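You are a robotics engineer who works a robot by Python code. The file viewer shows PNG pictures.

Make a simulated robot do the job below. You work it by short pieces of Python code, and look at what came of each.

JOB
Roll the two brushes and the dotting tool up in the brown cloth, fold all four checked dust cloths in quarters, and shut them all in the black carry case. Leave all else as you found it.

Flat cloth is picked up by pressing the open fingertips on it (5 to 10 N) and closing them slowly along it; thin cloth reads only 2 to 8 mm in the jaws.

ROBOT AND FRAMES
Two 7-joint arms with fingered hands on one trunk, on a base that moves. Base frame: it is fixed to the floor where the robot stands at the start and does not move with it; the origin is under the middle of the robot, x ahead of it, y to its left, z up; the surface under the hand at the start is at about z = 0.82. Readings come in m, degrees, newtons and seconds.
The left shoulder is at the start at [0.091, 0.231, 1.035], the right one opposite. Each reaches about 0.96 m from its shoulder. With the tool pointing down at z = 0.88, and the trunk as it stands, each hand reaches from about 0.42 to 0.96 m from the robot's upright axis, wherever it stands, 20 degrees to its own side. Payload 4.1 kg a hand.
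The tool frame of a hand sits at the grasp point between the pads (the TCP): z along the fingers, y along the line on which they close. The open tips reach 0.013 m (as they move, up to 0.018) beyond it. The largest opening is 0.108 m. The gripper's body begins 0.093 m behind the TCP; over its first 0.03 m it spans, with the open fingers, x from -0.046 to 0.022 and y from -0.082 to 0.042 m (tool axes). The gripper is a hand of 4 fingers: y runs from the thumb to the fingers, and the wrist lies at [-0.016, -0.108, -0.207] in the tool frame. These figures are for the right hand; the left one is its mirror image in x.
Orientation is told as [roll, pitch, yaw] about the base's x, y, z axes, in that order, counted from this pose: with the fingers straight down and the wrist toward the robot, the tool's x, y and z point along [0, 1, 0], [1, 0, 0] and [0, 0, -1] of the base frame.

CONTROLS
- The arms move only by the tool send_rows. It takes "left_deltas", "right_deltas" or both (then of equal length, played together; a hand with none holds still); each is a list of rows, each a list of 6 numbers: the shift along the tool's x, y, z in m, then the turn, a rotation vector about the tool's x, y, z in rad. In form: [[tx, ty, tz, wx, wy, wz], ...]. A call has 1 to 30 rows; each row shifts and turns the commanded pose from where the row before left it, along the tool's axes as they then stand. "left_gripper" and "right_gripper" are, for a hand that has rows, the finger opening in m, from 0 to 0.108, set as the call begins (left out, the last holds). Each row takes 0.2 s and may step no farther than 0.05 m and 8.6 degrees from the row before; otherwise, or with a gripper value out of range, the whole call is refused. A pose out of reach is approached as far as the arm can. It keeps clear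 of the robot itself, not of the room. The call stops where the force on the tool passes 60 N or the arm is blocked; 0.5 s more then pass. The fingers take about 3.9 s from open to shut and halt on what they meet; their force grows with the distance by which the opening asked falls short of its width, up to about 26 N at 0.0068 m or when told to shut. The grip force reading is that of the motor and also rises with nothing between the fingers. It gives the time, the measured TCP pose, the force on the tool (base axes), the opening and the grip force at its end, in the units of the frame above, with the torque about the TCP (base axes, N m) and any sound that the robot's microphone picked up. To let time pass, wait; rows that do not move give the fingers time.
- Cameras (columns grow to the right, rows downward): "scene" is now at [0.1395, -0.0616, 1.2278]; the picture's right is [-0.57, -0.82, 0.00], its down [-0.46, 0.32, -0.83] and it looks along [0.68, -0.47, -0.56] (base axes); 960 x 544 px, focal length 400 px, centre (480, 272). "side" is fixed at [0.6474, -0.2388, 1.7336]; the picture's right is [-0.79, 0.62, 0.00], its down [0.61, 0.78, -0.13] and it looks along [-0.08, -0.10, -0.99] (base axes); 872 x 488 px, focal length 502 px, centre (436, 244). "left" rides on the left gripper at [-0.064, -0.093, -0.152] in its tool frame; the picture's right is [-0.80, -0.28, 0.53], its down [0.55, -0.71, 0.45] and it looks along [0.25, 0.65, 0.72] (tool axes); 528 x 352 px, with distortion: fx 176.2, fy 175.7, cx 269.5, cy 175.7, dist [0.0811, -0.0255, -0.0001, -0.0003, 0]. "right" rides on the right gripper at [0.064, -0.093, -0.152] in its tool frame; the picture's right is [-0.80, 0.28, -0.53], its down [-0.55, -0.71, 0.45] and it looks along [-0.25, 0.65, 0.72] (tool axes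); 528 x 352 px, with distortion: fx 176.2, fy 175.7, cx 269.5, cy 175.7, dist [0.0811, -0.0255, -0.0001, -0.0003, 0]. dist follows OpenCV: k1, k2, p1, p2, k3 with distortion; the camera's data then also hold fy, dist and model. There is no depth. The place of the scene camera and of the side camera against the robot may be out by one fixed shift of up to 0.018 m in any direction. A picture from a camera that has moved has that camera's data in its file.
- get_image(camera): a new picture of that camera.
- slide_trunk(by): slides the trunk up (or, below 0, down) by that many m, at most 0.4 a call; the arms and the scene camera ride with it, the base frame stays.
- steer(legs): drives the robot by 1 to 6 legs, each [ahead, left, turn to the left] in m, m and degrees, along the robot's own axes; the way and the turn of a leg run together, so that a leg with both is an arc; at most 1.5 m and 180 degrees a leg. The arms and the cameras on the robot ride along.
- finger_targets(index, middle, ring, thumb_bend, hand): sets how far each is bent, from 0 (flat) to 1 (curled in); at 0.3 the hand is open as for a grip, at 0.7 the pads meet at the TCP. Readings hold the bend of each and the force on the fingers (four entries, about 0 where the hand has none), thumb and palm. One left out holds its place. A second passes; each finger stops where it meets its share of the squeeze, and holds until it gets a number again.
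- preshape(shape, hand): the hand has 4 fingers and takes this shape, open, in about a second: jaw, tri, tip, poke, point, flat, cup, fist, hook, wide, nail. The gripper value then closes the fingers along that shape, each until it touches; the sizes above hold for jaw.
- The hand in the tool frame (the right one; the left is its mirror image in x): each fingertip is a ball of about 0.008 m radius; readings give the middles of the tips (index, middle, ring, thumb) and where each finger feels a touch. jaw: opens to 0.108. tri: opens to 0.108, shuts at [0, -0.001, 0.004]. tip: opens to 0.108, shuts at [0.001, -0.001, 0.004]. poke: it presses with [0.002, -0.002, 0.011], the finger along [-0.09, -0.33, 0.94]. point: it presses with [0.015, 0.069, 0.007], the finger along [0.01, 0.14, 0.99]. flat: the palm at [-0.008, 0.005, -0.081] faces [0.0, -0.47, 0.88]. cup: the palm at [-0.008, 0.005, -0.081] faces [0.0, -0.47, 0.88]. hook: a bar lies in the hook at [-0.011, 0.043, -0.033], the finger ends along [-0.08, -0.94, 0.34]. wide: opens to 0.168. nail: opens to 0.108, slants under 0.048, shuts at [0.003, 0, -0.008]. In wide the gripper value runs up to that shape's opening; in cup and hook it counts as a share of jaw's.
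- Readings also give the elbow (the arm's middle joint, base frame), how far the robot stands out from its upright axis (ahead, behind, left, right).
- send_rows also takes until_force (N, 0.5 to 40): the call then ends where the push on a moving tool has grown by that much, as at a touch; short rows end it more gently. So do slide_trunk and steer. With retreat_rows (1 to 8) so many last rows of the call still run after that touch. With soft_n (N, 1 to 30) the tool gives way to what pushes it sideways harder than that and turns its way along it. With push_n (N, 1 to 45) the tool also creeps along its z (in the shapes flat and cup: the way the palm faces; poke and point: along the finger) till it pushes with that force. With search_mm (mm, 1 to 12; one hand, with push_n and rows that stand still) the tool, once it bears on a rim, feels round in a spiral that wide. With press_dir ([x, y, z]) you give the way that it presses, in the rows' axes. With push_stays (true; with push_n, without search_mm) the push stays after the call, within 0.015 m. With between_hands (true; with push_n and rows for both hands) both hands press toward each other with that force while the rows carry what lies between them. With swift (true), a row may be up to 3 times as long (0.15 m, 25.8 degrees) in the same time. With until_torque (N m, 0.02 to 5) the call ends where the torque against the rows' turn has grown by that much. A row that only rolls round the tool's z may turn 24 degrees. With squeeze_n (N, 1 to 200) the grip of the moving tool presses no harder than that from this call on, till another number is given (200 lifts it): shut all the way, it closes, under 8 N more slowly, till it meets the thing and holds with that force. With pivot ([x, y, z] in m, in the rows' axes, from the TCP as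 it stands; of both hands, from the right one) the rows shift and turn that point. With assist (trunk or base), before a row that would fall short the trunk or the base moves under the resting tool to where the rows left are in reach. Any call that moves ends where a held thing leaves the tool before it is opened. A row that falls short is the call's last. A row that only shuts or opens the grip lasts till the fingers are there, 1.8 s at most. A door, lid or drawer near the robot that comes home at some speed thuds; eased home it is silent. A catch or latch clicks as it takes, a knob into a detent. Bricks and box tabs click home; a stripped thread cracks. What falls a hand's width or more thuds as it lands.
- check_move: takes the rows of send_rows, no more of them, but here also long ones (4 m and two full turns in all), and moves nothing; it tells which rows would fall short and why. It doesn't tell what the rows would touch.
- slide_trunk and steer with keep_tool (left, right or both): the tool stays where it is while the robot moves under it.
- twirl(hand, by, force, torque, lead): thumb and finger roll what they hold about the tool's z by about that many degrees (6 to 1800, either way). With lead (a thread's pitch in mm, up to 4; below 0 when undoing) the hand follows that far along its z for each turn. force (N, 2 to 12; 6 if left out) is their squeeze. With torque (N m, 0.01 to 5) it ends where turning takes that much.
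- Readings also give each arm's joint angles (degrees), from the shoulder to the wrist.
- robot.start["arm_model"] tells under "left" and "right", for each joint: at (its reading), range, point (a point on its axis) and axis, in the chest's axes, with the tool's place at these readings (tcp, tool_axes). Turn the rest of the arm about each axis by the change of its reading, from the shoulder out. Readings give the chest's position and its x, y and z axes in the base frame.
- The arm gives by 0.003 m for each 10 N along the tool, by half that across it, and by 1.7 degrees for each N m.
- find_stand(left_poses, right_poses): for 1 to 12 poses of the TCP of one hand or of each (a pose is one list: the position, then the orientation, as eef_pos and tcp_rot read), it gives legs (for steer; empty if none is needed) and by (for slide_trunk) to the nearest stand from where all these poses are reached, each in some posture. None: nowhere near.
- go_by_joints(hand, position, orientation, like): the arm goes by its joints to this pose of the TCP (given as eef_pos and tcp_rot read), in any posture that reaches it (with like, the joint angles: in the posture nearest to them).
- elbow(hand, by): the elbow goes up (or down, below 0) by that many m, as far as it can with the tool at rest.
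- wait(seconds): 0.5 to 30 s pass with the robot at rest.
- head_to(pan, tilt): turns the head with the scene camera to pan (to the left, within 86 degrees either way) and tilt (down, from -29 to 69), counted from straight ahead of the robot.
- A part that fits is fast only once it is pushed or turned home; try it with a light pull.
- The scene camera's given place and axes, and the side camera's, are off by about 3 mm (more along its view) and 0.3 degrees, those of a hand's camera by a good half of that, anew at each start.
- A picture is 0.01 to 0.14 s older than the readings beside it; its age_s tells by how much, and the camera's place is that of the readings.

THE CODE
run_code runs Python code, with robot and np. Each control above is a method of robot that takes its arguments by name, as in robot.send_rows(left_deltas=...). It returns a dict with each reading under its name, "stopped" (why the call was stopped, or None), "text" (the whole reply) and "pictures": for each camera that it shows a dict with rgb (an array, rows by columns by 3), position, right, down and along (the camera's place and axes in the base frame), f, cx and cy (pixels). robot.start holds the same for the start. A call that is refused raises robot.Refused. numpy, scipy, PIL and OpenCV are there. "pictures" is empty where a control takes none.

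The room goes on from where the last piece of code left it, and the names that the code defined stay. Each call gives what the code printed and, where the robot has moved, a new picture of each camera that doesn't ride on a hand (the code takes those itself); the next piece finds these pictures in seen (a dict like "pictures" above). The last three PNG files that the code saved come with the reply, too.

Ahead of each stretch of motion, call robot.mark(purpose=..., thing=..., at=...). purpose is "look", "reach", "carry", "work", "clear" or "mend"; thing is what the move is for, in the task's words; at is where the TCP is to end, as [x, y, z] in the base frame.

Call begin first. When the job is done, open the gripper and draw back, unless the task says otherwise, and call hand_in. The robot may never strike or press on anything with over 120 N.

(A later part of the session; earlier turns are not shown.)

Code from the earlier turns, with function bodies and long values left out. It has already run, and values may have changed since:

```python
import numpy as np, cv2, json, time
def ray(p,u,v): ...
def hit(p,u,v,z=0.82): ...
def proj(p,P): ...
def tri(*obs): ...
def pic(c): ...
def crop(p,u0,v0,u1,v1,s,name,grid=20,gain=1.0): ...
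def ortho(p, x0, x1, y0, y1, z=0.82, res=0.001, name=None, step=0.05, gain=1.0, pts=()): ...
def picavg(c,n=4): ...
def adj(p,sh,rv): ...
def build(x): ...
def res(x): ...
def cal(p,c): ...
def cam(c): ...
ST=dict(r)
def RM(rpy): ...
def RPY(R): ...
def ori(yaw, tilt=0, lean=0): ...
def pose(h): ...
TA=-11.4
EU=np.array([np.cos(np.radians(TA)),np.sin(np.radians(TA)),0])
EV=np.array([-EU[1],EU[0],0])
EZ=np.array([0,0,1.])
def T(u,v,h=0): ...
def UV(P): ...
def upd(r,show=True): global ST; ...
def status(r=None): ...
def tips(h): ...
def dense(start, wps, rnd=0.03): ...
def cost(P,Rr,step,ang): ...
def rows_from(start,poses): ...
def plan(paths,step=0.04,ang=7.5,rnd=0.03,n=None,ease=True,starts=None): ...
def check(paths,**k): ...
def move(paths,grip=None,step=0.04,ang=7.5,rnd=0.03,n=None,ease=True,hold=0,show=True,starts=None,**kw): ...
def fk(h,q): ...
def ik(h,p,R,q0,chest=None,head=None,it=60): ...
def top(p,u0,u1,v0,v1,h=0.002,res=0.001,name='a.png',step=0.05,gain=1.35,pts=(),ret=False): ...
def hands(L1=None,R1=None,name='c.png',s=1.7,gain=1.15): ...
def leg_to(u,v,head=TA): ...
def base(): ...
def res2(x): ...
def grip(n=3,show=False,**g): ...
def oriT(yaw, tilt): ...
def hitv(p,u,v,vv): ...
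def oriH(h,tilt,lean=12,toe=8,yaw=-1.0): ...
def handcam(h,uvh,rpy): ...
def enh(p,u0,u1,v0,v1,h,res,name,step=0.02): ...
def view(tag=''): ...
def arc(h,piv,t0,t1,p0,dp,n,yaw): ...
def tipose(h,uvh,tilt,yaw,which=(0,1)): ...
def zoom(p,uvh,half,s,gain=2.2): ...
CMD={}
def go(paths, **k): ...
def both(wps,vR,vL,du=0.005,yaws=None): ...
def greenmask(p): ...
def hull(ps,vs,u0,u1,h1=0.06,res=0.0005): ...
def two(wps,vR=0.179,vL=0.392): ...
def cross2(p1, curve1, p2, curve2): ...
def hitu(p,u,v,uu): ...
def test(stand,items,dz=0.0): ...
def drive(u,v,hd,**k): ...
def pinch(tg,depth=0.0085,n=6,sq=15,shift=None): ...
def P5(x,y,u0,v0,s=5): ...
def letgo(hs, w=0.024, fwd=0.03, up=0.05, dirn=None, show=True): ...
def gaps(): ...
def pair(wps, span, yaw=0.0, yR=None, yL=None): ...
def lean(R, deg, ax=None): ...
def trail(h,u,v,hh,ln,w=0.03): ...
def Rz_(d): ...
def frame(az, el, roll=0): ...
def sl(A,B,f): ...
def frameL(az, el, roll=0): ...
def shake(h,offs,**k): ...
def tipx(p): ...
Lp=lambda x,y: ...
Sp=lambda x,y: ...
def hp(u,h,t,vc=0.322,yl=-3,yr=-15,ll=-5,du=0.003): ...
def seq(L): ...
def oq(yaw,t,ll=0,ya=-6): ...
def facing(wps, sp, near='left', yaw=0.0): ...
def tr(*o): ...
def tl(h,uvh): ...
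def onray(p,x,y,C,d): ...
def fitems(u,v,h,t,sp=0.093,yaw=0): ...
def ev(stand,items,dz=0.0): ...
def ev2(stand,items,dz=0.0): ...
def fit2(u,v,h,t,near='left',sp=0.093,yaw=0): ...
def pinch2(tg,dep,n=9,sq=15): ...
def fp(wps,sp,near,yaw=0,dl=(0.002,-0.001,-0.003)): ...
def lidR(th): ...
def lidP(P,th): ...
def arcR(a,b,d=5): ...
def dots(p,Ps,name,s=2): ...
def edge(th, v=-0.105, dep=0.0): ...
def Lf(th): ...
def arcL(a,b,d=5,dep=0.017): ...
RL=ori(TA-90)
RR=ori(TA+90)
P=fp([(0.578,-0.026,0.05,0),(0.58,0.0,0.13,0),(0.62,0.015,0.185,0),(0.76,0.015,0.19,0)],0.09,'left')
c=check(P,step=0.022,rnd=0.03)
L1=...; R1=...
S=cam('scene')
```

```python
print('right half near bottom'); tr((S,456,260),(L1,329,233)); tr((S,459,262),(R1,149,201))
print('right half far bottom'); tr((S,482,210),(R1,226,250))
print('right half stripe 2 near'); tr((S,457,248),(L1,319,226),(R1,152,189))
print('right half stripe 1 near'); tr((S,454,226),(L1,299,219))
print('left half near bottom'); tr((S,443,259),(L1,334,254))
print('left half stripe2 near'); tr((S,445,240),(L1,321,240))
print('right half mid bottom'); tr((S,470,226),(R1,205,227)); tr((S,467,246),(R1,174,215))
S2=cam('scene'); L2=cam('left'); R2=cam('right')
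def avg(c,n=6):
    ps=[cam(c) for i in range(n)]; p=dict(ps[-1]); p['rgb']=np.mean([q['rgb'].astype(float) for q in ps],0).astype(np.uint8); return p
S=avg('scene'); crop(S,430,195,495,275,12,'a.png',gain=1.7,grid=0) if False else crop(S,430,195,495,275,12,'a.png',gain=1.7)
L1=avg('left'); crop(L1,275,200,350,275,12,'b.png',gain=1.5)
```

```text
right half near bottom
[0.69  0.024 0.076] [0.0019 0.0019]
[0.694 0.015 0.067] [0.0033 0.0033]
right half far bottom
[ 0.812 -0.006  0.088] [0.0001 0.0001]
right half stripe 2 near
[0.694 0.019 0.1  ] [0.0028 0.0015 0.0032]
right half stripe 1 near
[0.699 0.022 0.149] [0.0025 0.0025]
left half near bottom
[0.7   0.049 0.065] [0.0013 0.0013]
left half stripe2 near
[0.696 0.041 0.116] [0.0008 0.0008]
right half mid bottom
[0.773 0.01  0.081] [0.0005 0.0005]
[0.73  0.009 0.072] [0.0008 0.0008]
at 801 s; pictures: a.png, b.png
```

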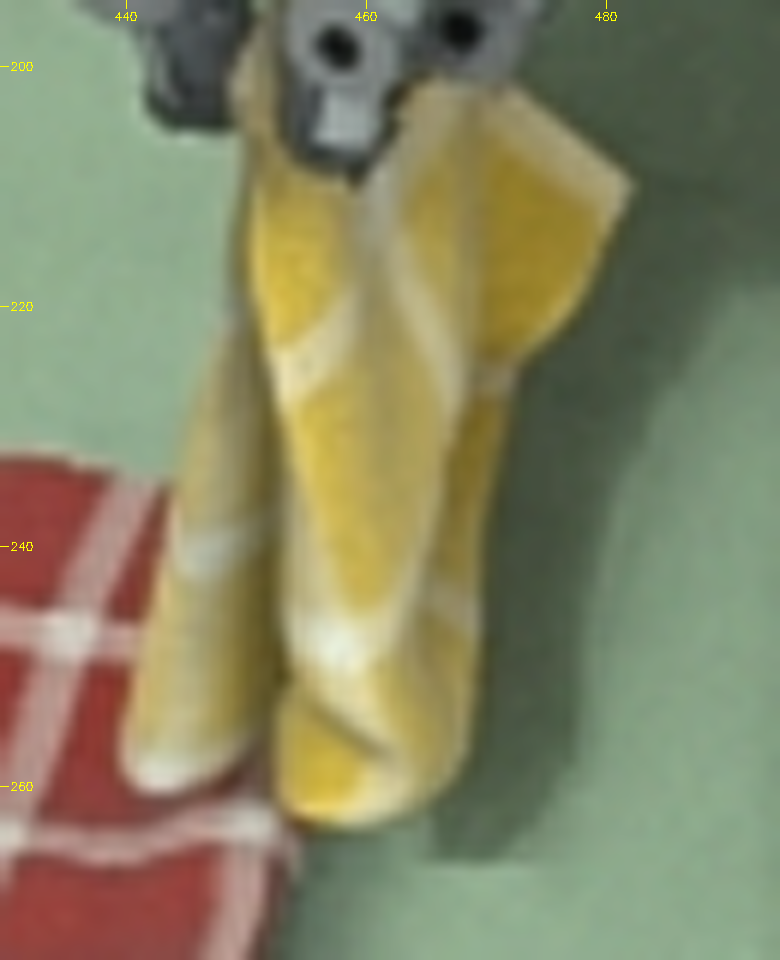

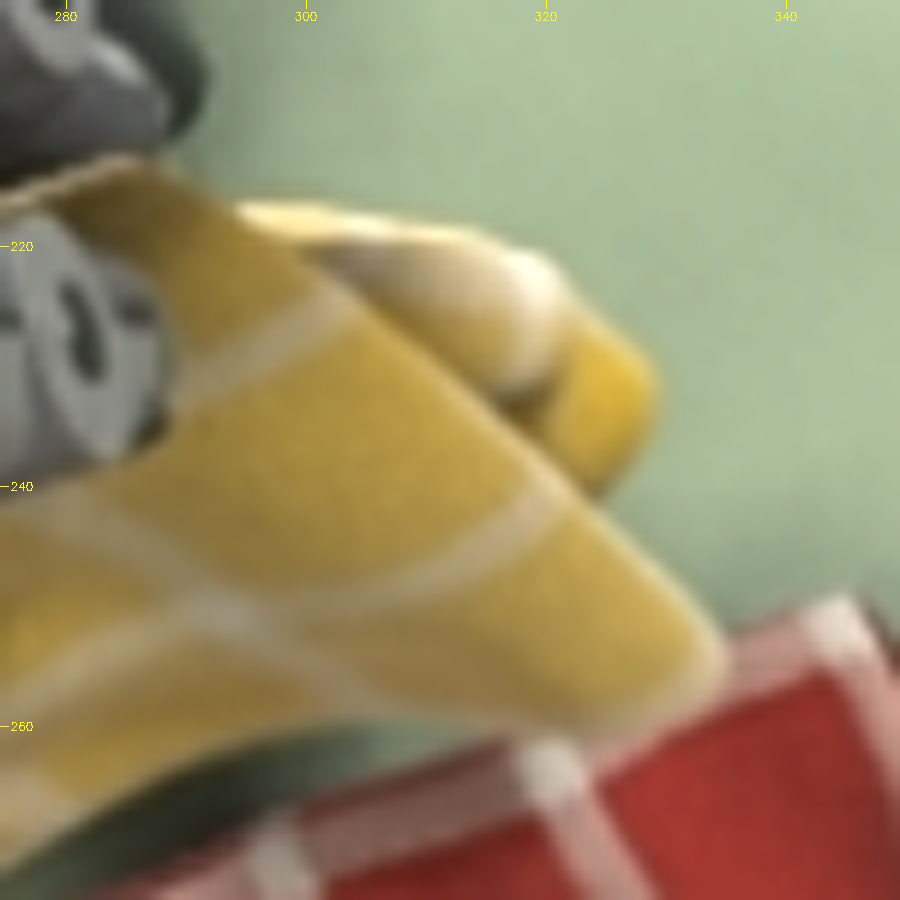

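```python
status(); gaps()
S=cam('scene'); crop(S,430,195,495,275,12,'a.png',gain=1.7)
```

```text
t 788.4 stopped: None
  l uvh [0.7137 0.0158 0.1873] rpy [-0.1, 0.1, -101.4] F [0.1, 0.6, -4.9] w 0.0 g 15.5 ff [0.0, 0.0, 0.0, 0.1, 0.1, 0.0]
  r uvh [0.8061 0.0163 0.1895] rpy [0.0, 0.1, 78.5] F [3.2, 0.4, -2.0] w 0.004 g 14.7 ff [0.0, 0.1, 0.0, 0.0, 0.0, 0.0]
  > left joints allow a turn about the tool's z of: [80.0, -40.0]
  > right joints allow a turn about the tool's z of: [80.0, -20.0]
gaps {'left': (0.0179, 15.5), 'right': (0.0157, 14.7)}
at 804 s; pictures: a.png
```

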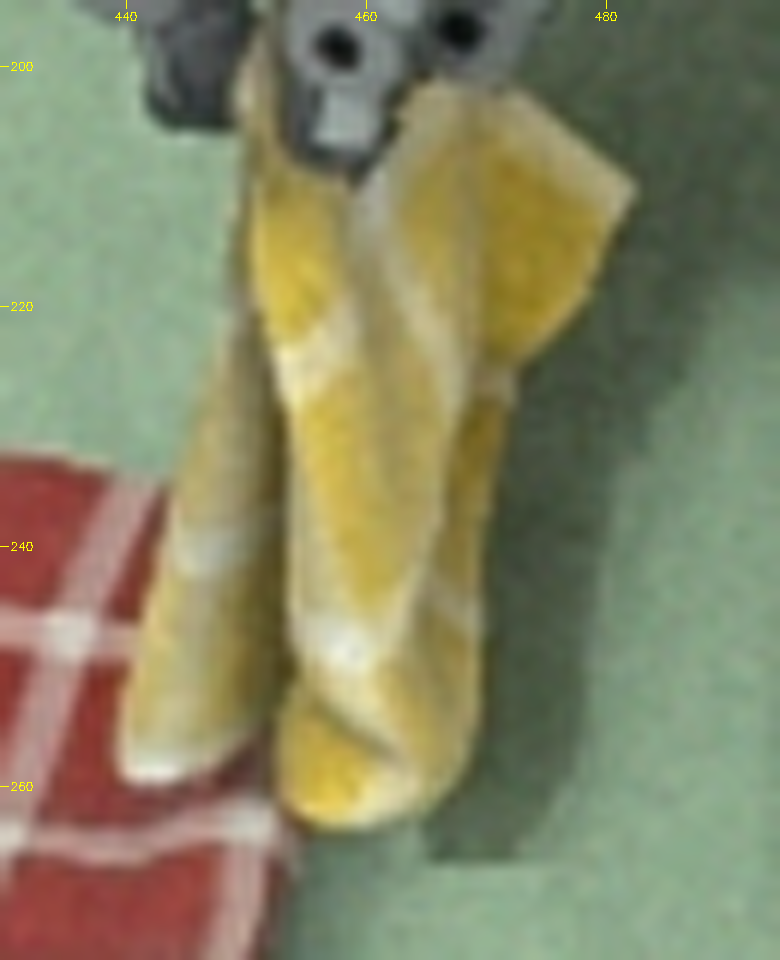

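```python
def shake2(offs,**k):
    a={};end={}
    for h in ('left','right'):
        p,R=CMD.get(h,pose(h)); ps=[(p+o[0]*EU+o[1]*EV+o[2]*EZ,R) for o in offs]
        a[h+'_deltas']=rows_from((p,R),ps); end[h]=ps[-1]
    r=upd(robot.send_rows(**a,swift=True,**k))
    for h in end:
        if r['stopped']: CMD.pop(h,None)
        else: CMD[h]=end[h]
    return r
robot.mark(purpose='mend',thing='yellow checked dust cloth (shake out a curled corner)',at=T(0.76,0.015,0.19).tolist())
r=shake2([(0,0.05,0.02),(0,-0.005,0.0),(0,0.05,0.02),(0,-0.005,0.0),(0,0.045,0.02),(0,0.005,0.005),(0,0.0,0.0),(0,0,0)])
gaps()
import time; time.sleep(1.0)
S=cam('scene'); crop(S,425,190,500,280,10,'a.png',gain=1.7)
L1,R1=hands()
```

```text
t 807.1 stopped: None
  l uvh [0.7128 0.016  0.1872] rpy [0.0, 0.1, -101.4] F [0.2, 0.6, -4.9] w 0.0 g 14.6 ff [0.0, 0.0, 0.0, 0.0, 0.0, 0.0]
  r uvh [0.8056 0.0167 0.189 ] rpy [-0.1, 0.1, 78.5] F [1.9, 0.6, -1.9] w 0.004 g 15.1 ff [0.0, 0.0, 0.0, 0.1, 0.0, 0.0]
  > left joints allow a turn about the tool's z of: [80.0, -40.0]
  > right joints allow a turn about the tool's z of: [80.0, -20.0]
gaps {'left': (0.0181, 14.6), 'right': (0.0155, 15.1)}
at 810 s; pictures: scene, side, a.png, c.png
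```

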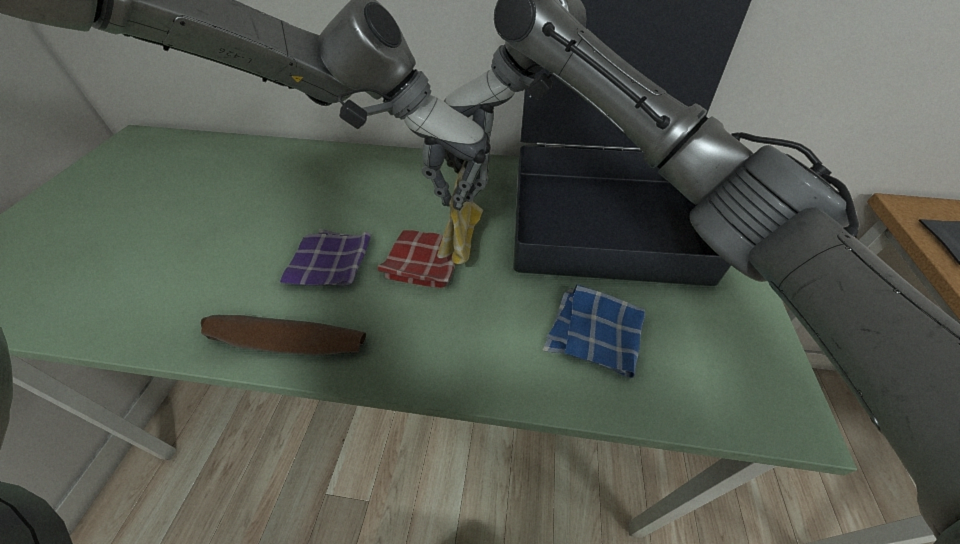

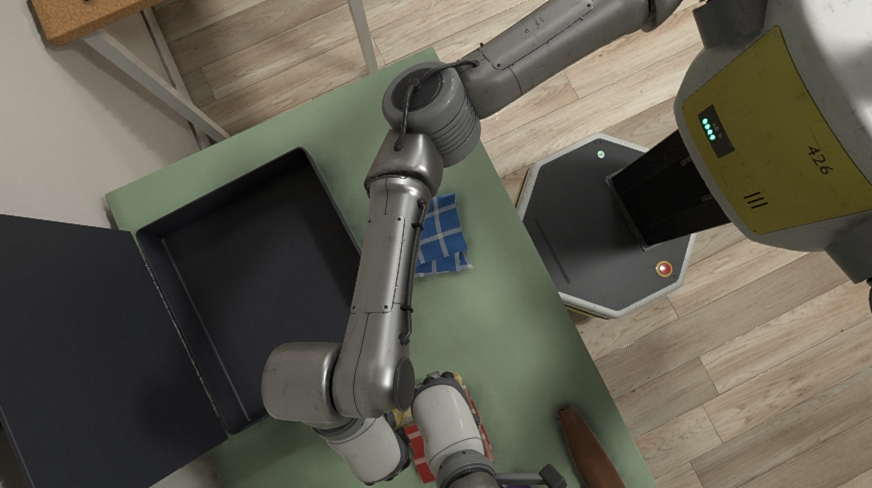

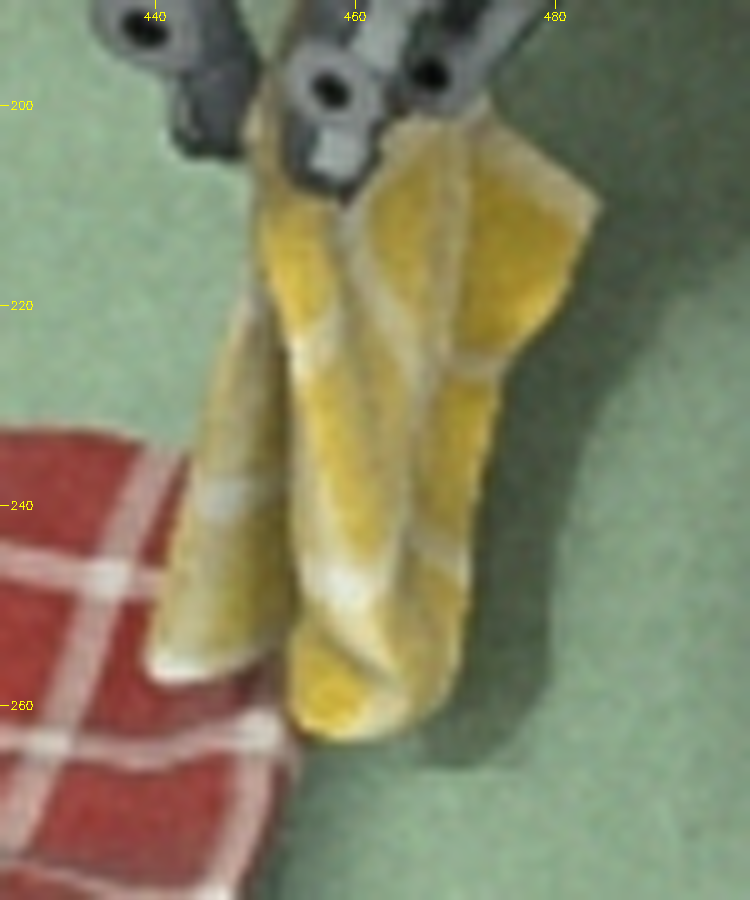

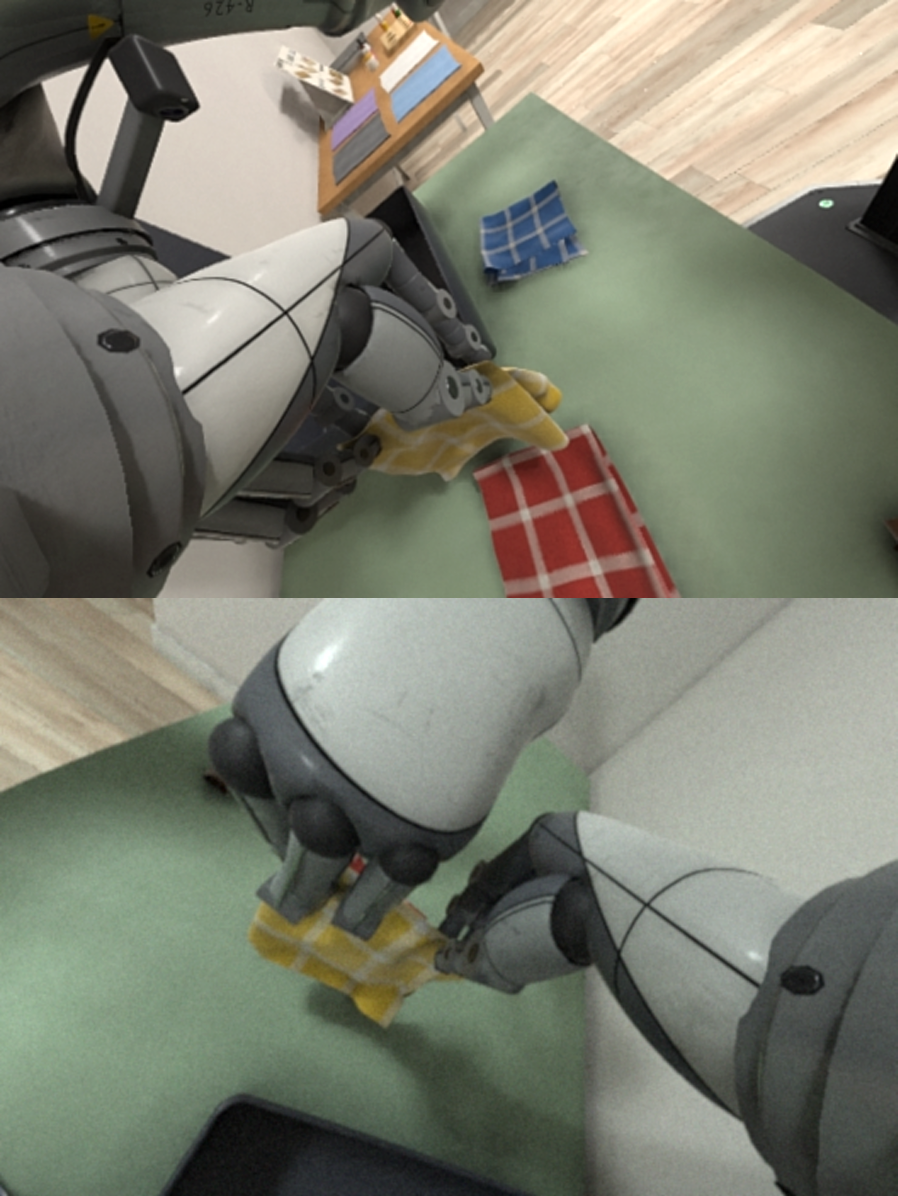

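```python
print([ (k,v) for k,v in ST.items() if 'stands' in k])
robot.mark(purpose='carry',thing='yellow checked dust cloth (folded)',at=T(0.845,-0.385,0.03).tolist())
r=drive(0.19,-0.115,0)
gaps()
S=cam('scene'); D=cam('side')
L1,R1=hands()
```

```text
[('stands out', [0.77, 0.29, 0.51, 0.31])]
t 811.9 stopped: None
  l uvh [ 0.802  -0.0004  0.1878] rpy [0.0, 0.1, -101.0] F [0.4, 0.3, -4.7] w 0.0 g 14.9 ff [0.0, 0.0, 0.0, 0.0, 0.0, 0.0]
  r uvh [0.8948 0.0012 0.19  ] rpy [-0.1, 0.1, 78.9] F [3.0, 0.2, -1.4] w 0.004 g 15.2 ff [0.0, 0.0, 0.0, 0.0, 0.1, 0.1]
base [ 0.1914 -0.1174 -0.1   ] elbows [0.581 0.311 0.534] [ 0.659 -0.332  0.316]
gaps {'left': (0.0171, 14.9), 'right': (0.0155, 15.2)}
at 814 s; pictures: scene, side, c.png
```

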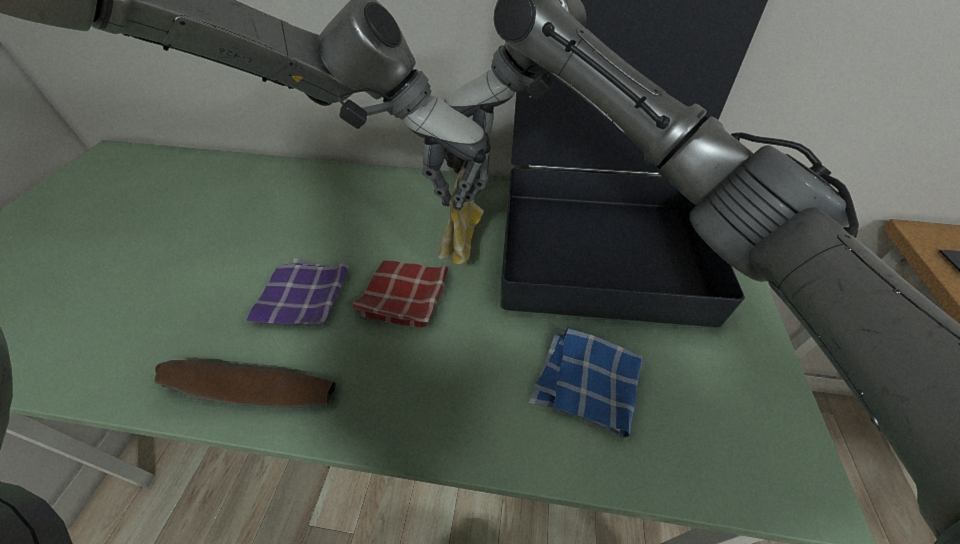

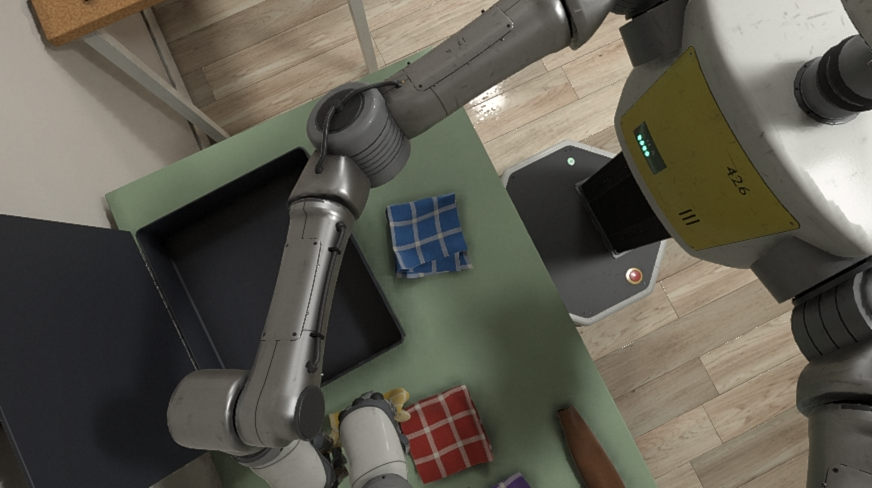

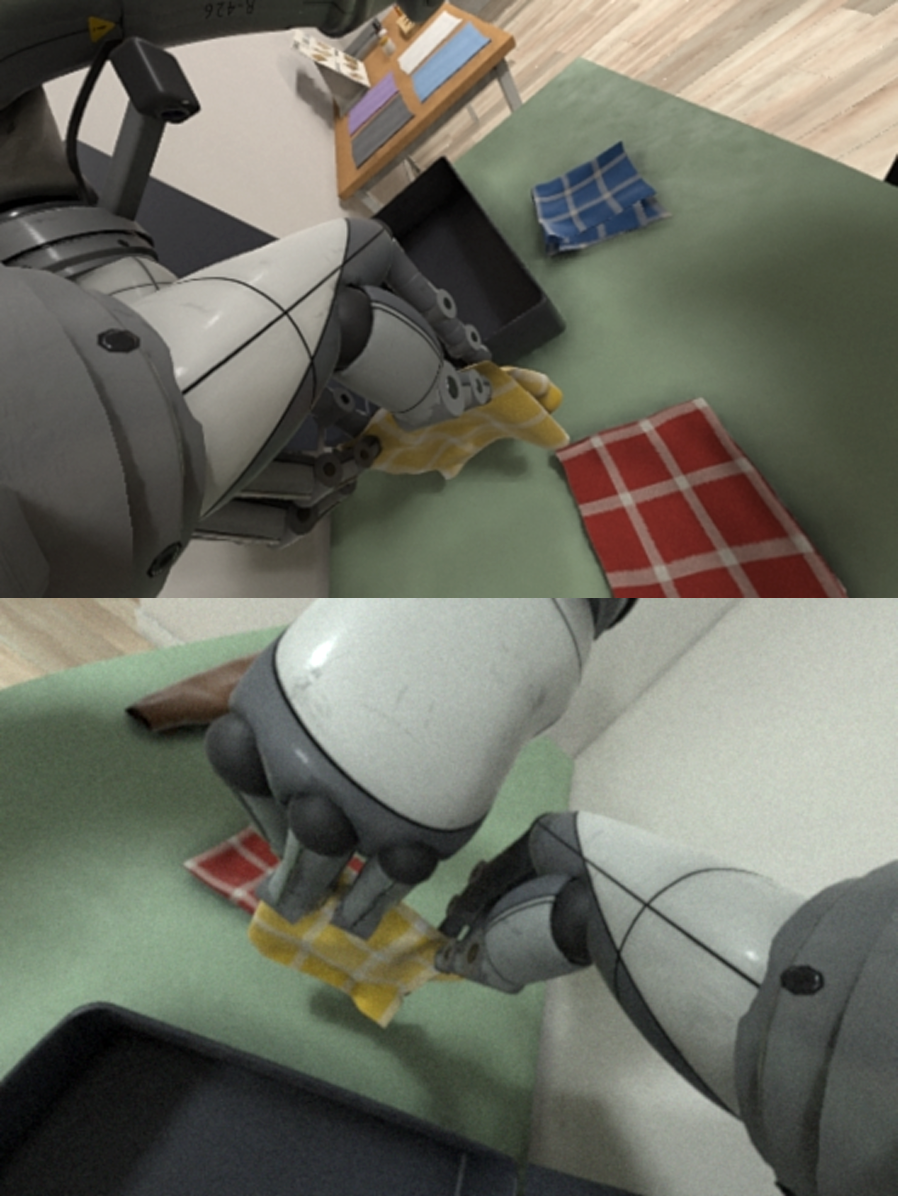

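```python
rim=[T(0.743,-0.076,0.079),T(0.757,-0.451,0.079),T(1.071,-0.440,0.079),T(1.058,-0.065,0.079)]
dots(S,rim,'a.png',1.4); dots(R1,rim,'b.png',2)
W=[(0.845,-0.03,0.158,0),(0.845,-0.10,0.15,-5),(0.845,-0.15,0.118,-9),(0.846,-0.195,0.085,-12),(0.847,-0.25,0.062,-12),(0.848,-0.31,0.046,-12),(0.849,-0.355,0.031,-12)]
P=fp(W,0.09,'left',yaw=1.5)
c=check(P,step=0.016,rnd=0.03)
```

```text
26 rows: every row is in reach
left fingertips at the last pose, as now bent (base frame): [[0.713, -0.506, 0.845], [0.729, -0.511, 0.844], [0.748, -0.515, 0.847], [0.724, -0.491, 0.848]]
right fingertips at the last pose, as now bent (base frame): [[0.802, -0.509, 0.851], [0.819, -0.512, 0.85], [0.836, -0.518, 0.852], [0.805, -0.525, 0.847]]
at 817 s; pictures: scene, side, a.png, b.png
```

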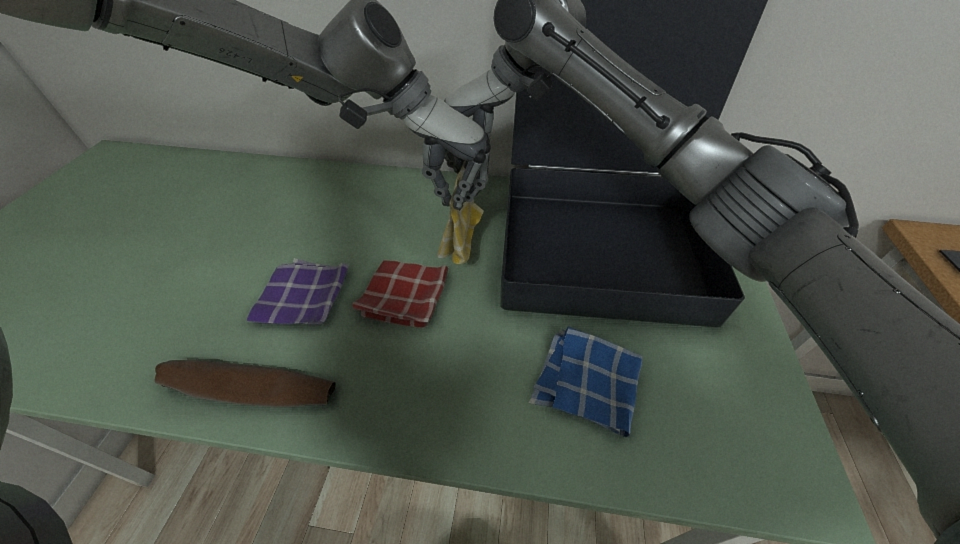

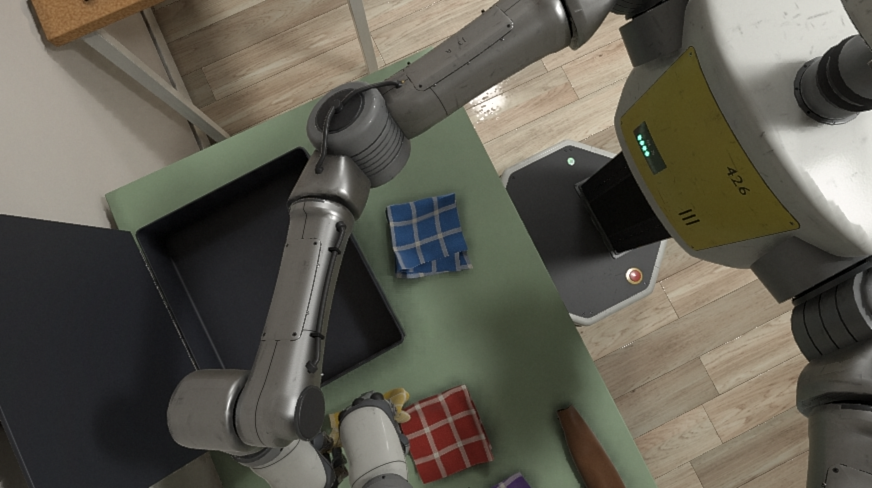

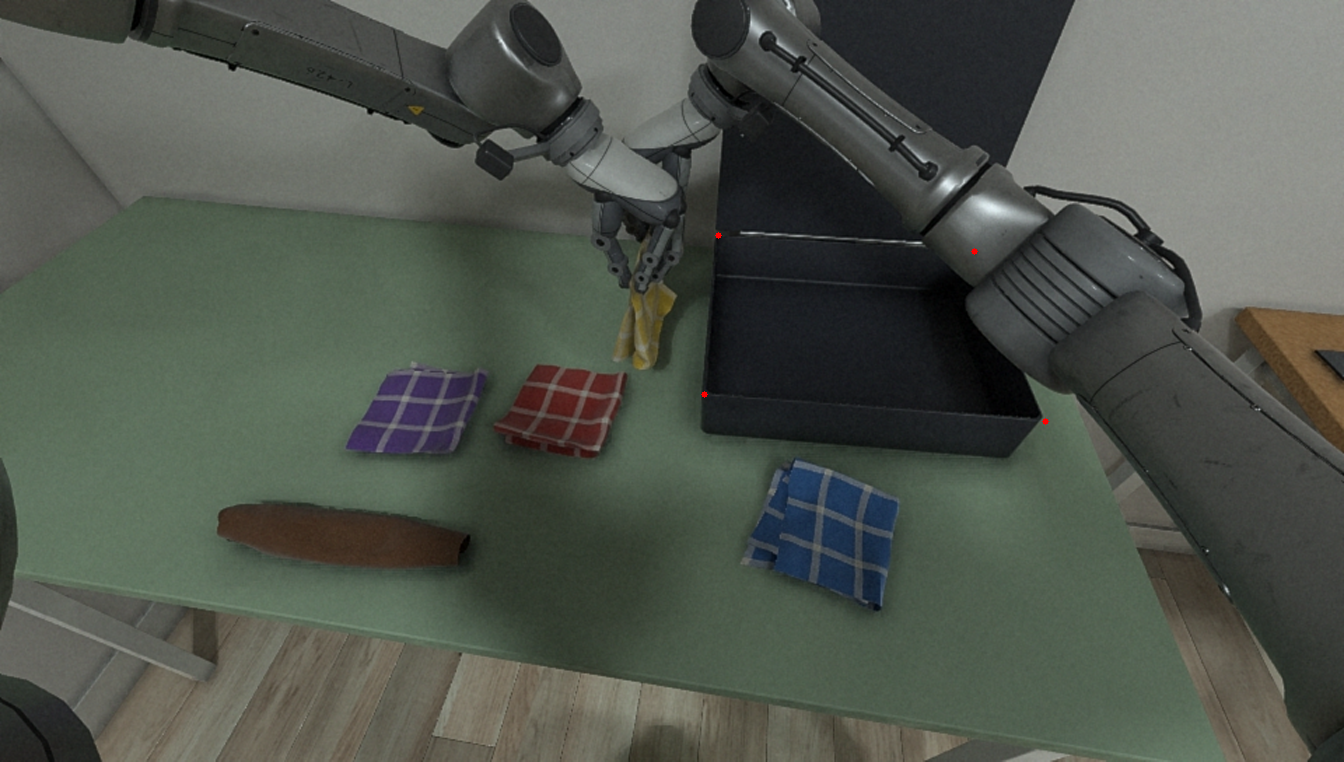

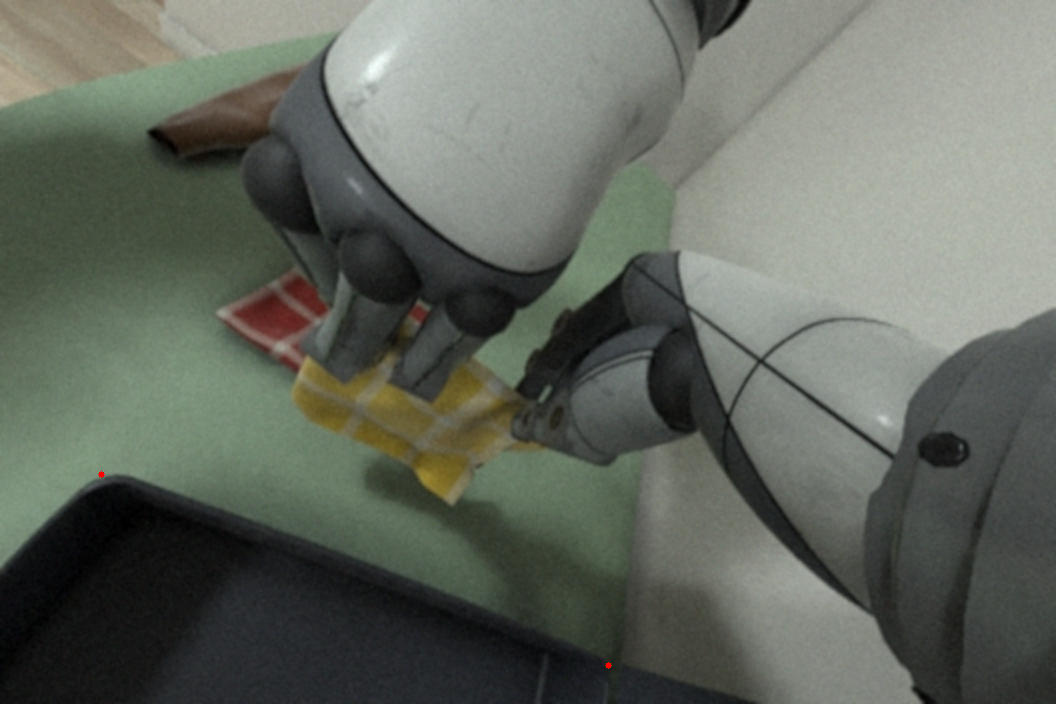

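```python
r=go(P,step=0.016,rnd=0.03)
gaps()
L1,R1=hands(gain=1.4)
```

```text
t 826.6 stopped: None
  l uvh [ 0.807  -0.3569  0.027 ] rpy [0.1, 11.8, -99.8] F [-1.3, -0.2, -5.0] w 0.0 g 14.8 ff [0.0, 0.1, 0.0, 0.1, 0.0, 0.0]
  r uvh [ 0.8948 -0.3542  0.0301] rpy [0.1, -11.9, 80.0] F [2.0, -0.4, -1.1] w 0.004 g 14.8 ff [0.0, 0.0, 0.0, 0.1, 0.0, 0.0]
  > left joints allow a turn about the tool's z of: [10.0, -20.0]
  > right joints allow a turn about the tool's z of: [80.0, -40.0]
gaps {'left': (0.0169, 14.8), 'right': (0.0162, 14.8)}
at 828 s; pictures: scene, side, c.png
```

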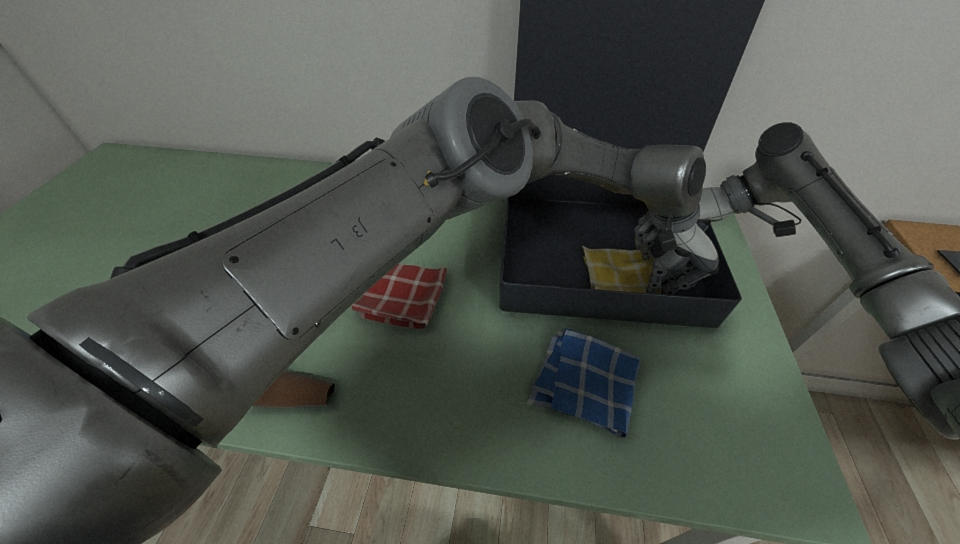

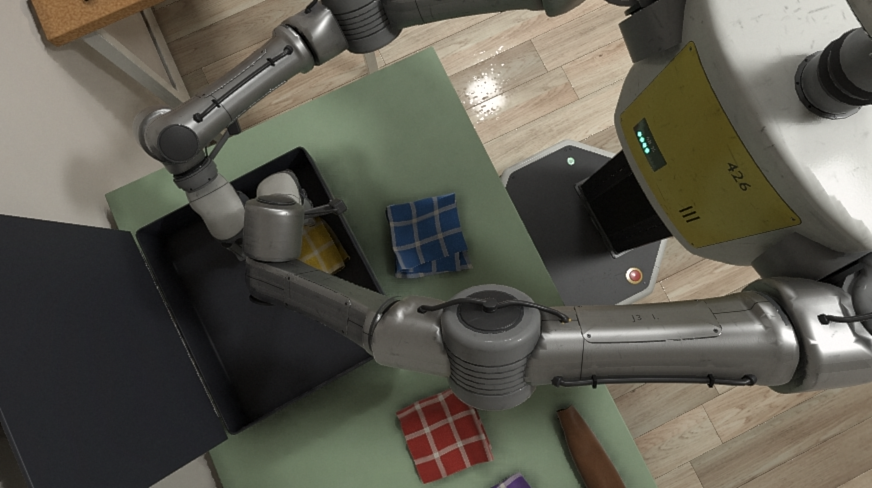

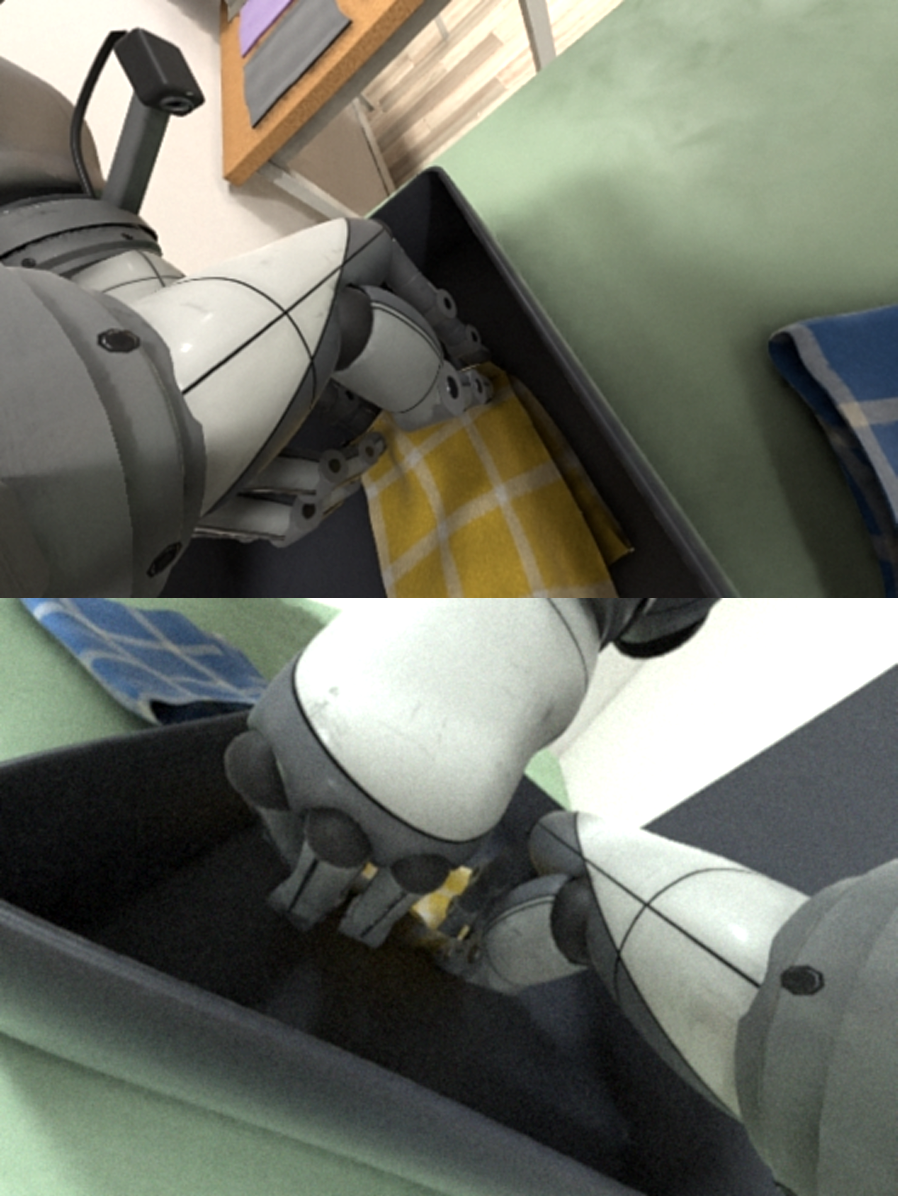

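```python
robot.mark(purpose='clear',thing='yellow checked dust cloth (folded)',at=T(0.845,-0.33,0.15).tolist())
r=grip(n=5,left=0.026,right=0.026)
P=fp([(0.849,-0.362,0.054,-10),(0.848,-0.355,0.10,-4),(0.84,-0.31,0.15,0)],0.09,'left',yaw=1.5)
r=go(P,step=0.02,rnd=0.015)
L1,R1=hands(gain=1.4)
top(L1,0.73,0.97,-0.42,-0.18,h=0.014,res=0.0003,name='a.png',step=0.02,gain=1.8)
```

```text
t 831.8 stopped: None
  l uvh [ 0.7974 -0.312   0.1471] rpy [0.0, 0.2, -99.8] F [1.3, -1.1, -5.1] w 0.0264 g 0.0 ff [0.0, 0.0, 0.0, 0.0, 0.1, 0.0]
  r uvh [ 0.8858 -0.3095  0.1497] rpy [0.1, -0.1, 79.9] F [1.7, 0.3, -1.2] w 0.0267 g 0.0 ff [0.0, 0.0, 0.0, 0.0, 0.1, 0.0]
  > left joints allow a turn about the tool's z of: [50.0, -40.0]
  > right joints allow a turn about the tool's z of: [80.0, -110.0]
at 832 s; pictures: scene, side, c.png, a.png
```

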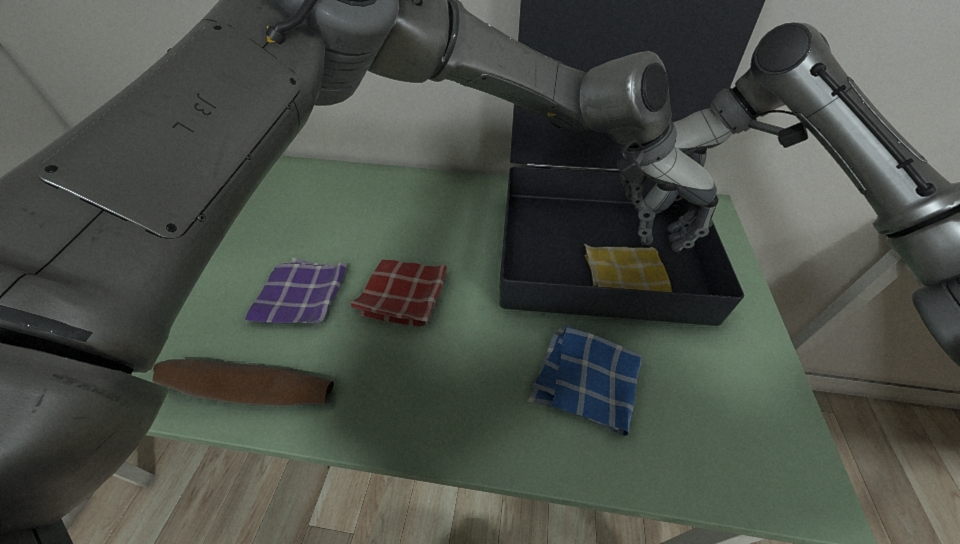

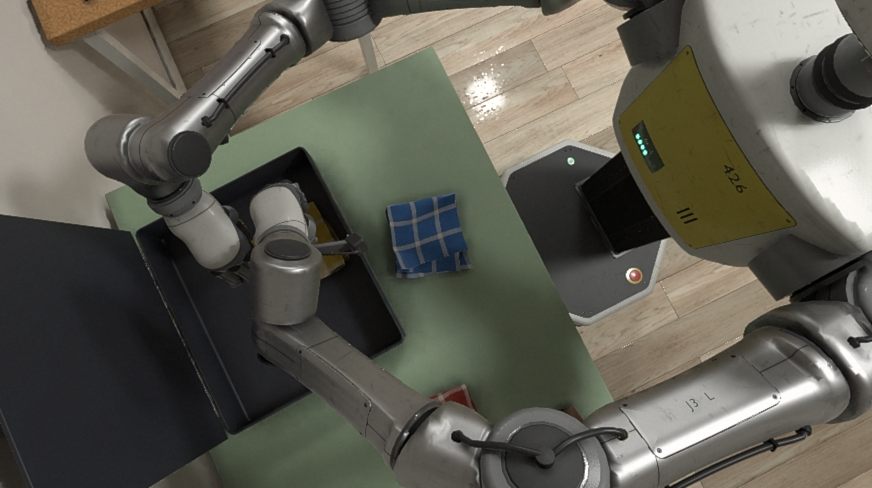

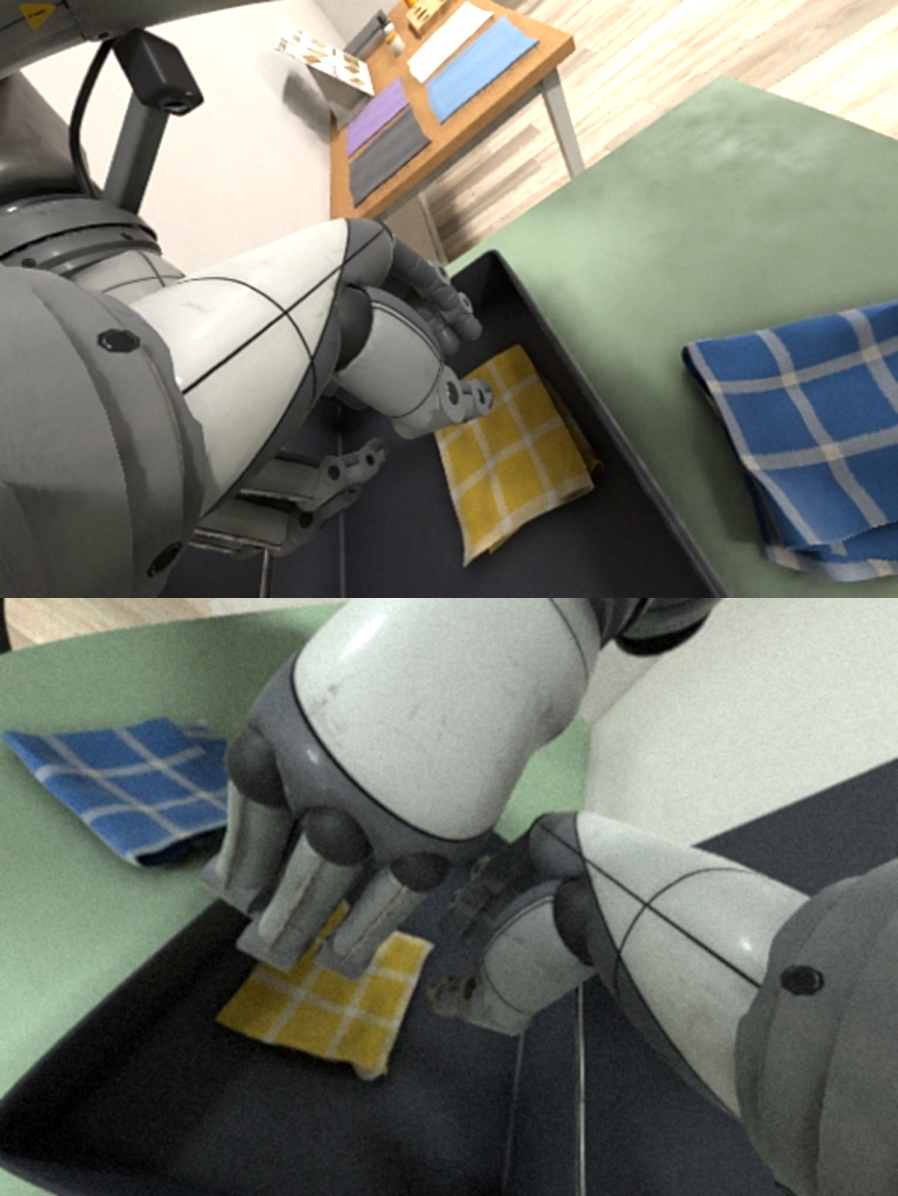

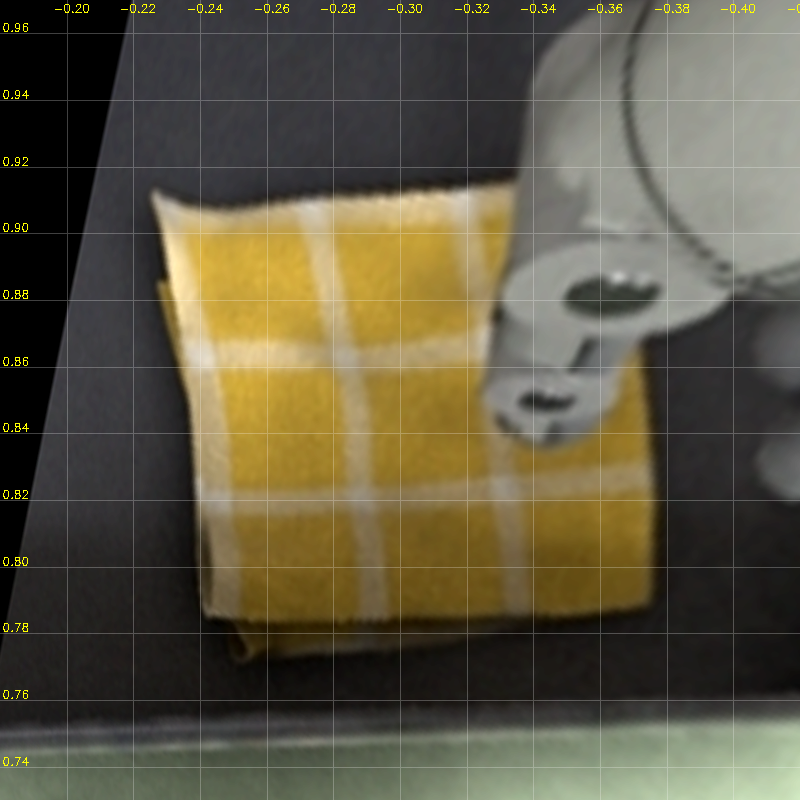

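```python
WR=[(0.85,-0.40,0.225,5),(0.85,-0.485,0.215,15),(0.85,-0.485,0.165,15),(0.85,-0.42,0.155,15),(0.85,-0.37,0.125,15),(0.85,-0.325,0.085,18),(0.85,-0.295,0.06,20),(0.85,-0.272,0.046,20)]
c=check(fp(WR,0.09,'left',yaw=1.5),step=0.03,rnd=0.02)
P=fp([(0.81,-0.15,0.16,0),(0.765,0.02,0.13,0),(0.752,0.043,0.06,0)],0.09,'left',yaw=-3)
c=check(P,step=0.04,rnd=0.04)
if 'every row' in c['text']:
    robot.mark(purpose='reach',thing='red checked dust cloth (folded)',at=T(0.752,0.043,0.008).tolist())
    r=go(P,step=0.04,rnd=0.04,grip={'left':0.04,'right':0.04})
    L1,R1=hands()
    top(L1,0.65,0.87,-0.02,0.2,h=0.012,res=0.0003,name='a.png',step=0.02,gain=1.7)
    top(R1,0.65,0.87,-0.02,0.2,h=0.012,res=0.0003,name='b.png',step=0.02,gain=1.4)
```

```text
18 rows: every row is in reach
left fingertips at the last pose, as now bent (base frame): [[0.724, -0.448, 0.866], [0.743, -0.451, 0.866], [0.761, -0.453, 0.87], [0.741, -0.41, 0.852]]
right fingertips at the last pose, as now bent (base frame): [[0.819, -0.424, 0.855], [0.837, -0.427, 0.855], [0.855, -0.428, 0.858], [0.821, -0.463, 0.87]]
12 rows: every row is in reach
left fingertips at the last pose, as now bent (base frame): [[0.691, -0.116, 0.872], [0.709, -0.119, 0.872], [0.726, -0.125, 0.876], [0.711, -0.076, 0.872]]
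right fingertips at the last pose, as now bent (base frame): [[0.785, -0.096, 0.875], [0.803, -0.101, 0.875], [0.82, -0.104, 0.878], [0.784, -0.138, 0.876]]
t 835.3 stopped: None
  l uvh [0.7102 0.0439 0.0569] rpy [0.0, 0.0, -104.4] F [-0.4, 1.2, -4.4] w 0.04 g 0.0 ff [0.0, 0.0, 0.1, 0.0, 0.0, 0.1]
  r uvh [0.7977 0.0398 0.0596] rpy [0.1, -0.1, 75.7] F [3.1, 1.1, -1.8] w 0.0406 g 0.1 ff [0.1, 0.0, 0.0, 0.1, 0.0, 0.0]
  > left joints allow a turn about the tool's z of: [80.0, -40.0]
  > right joints allow a turn about the tool's z of: [80.0, -70.0]
at 835 s; pictures: scene, side, c.png, a.png, b.png
```

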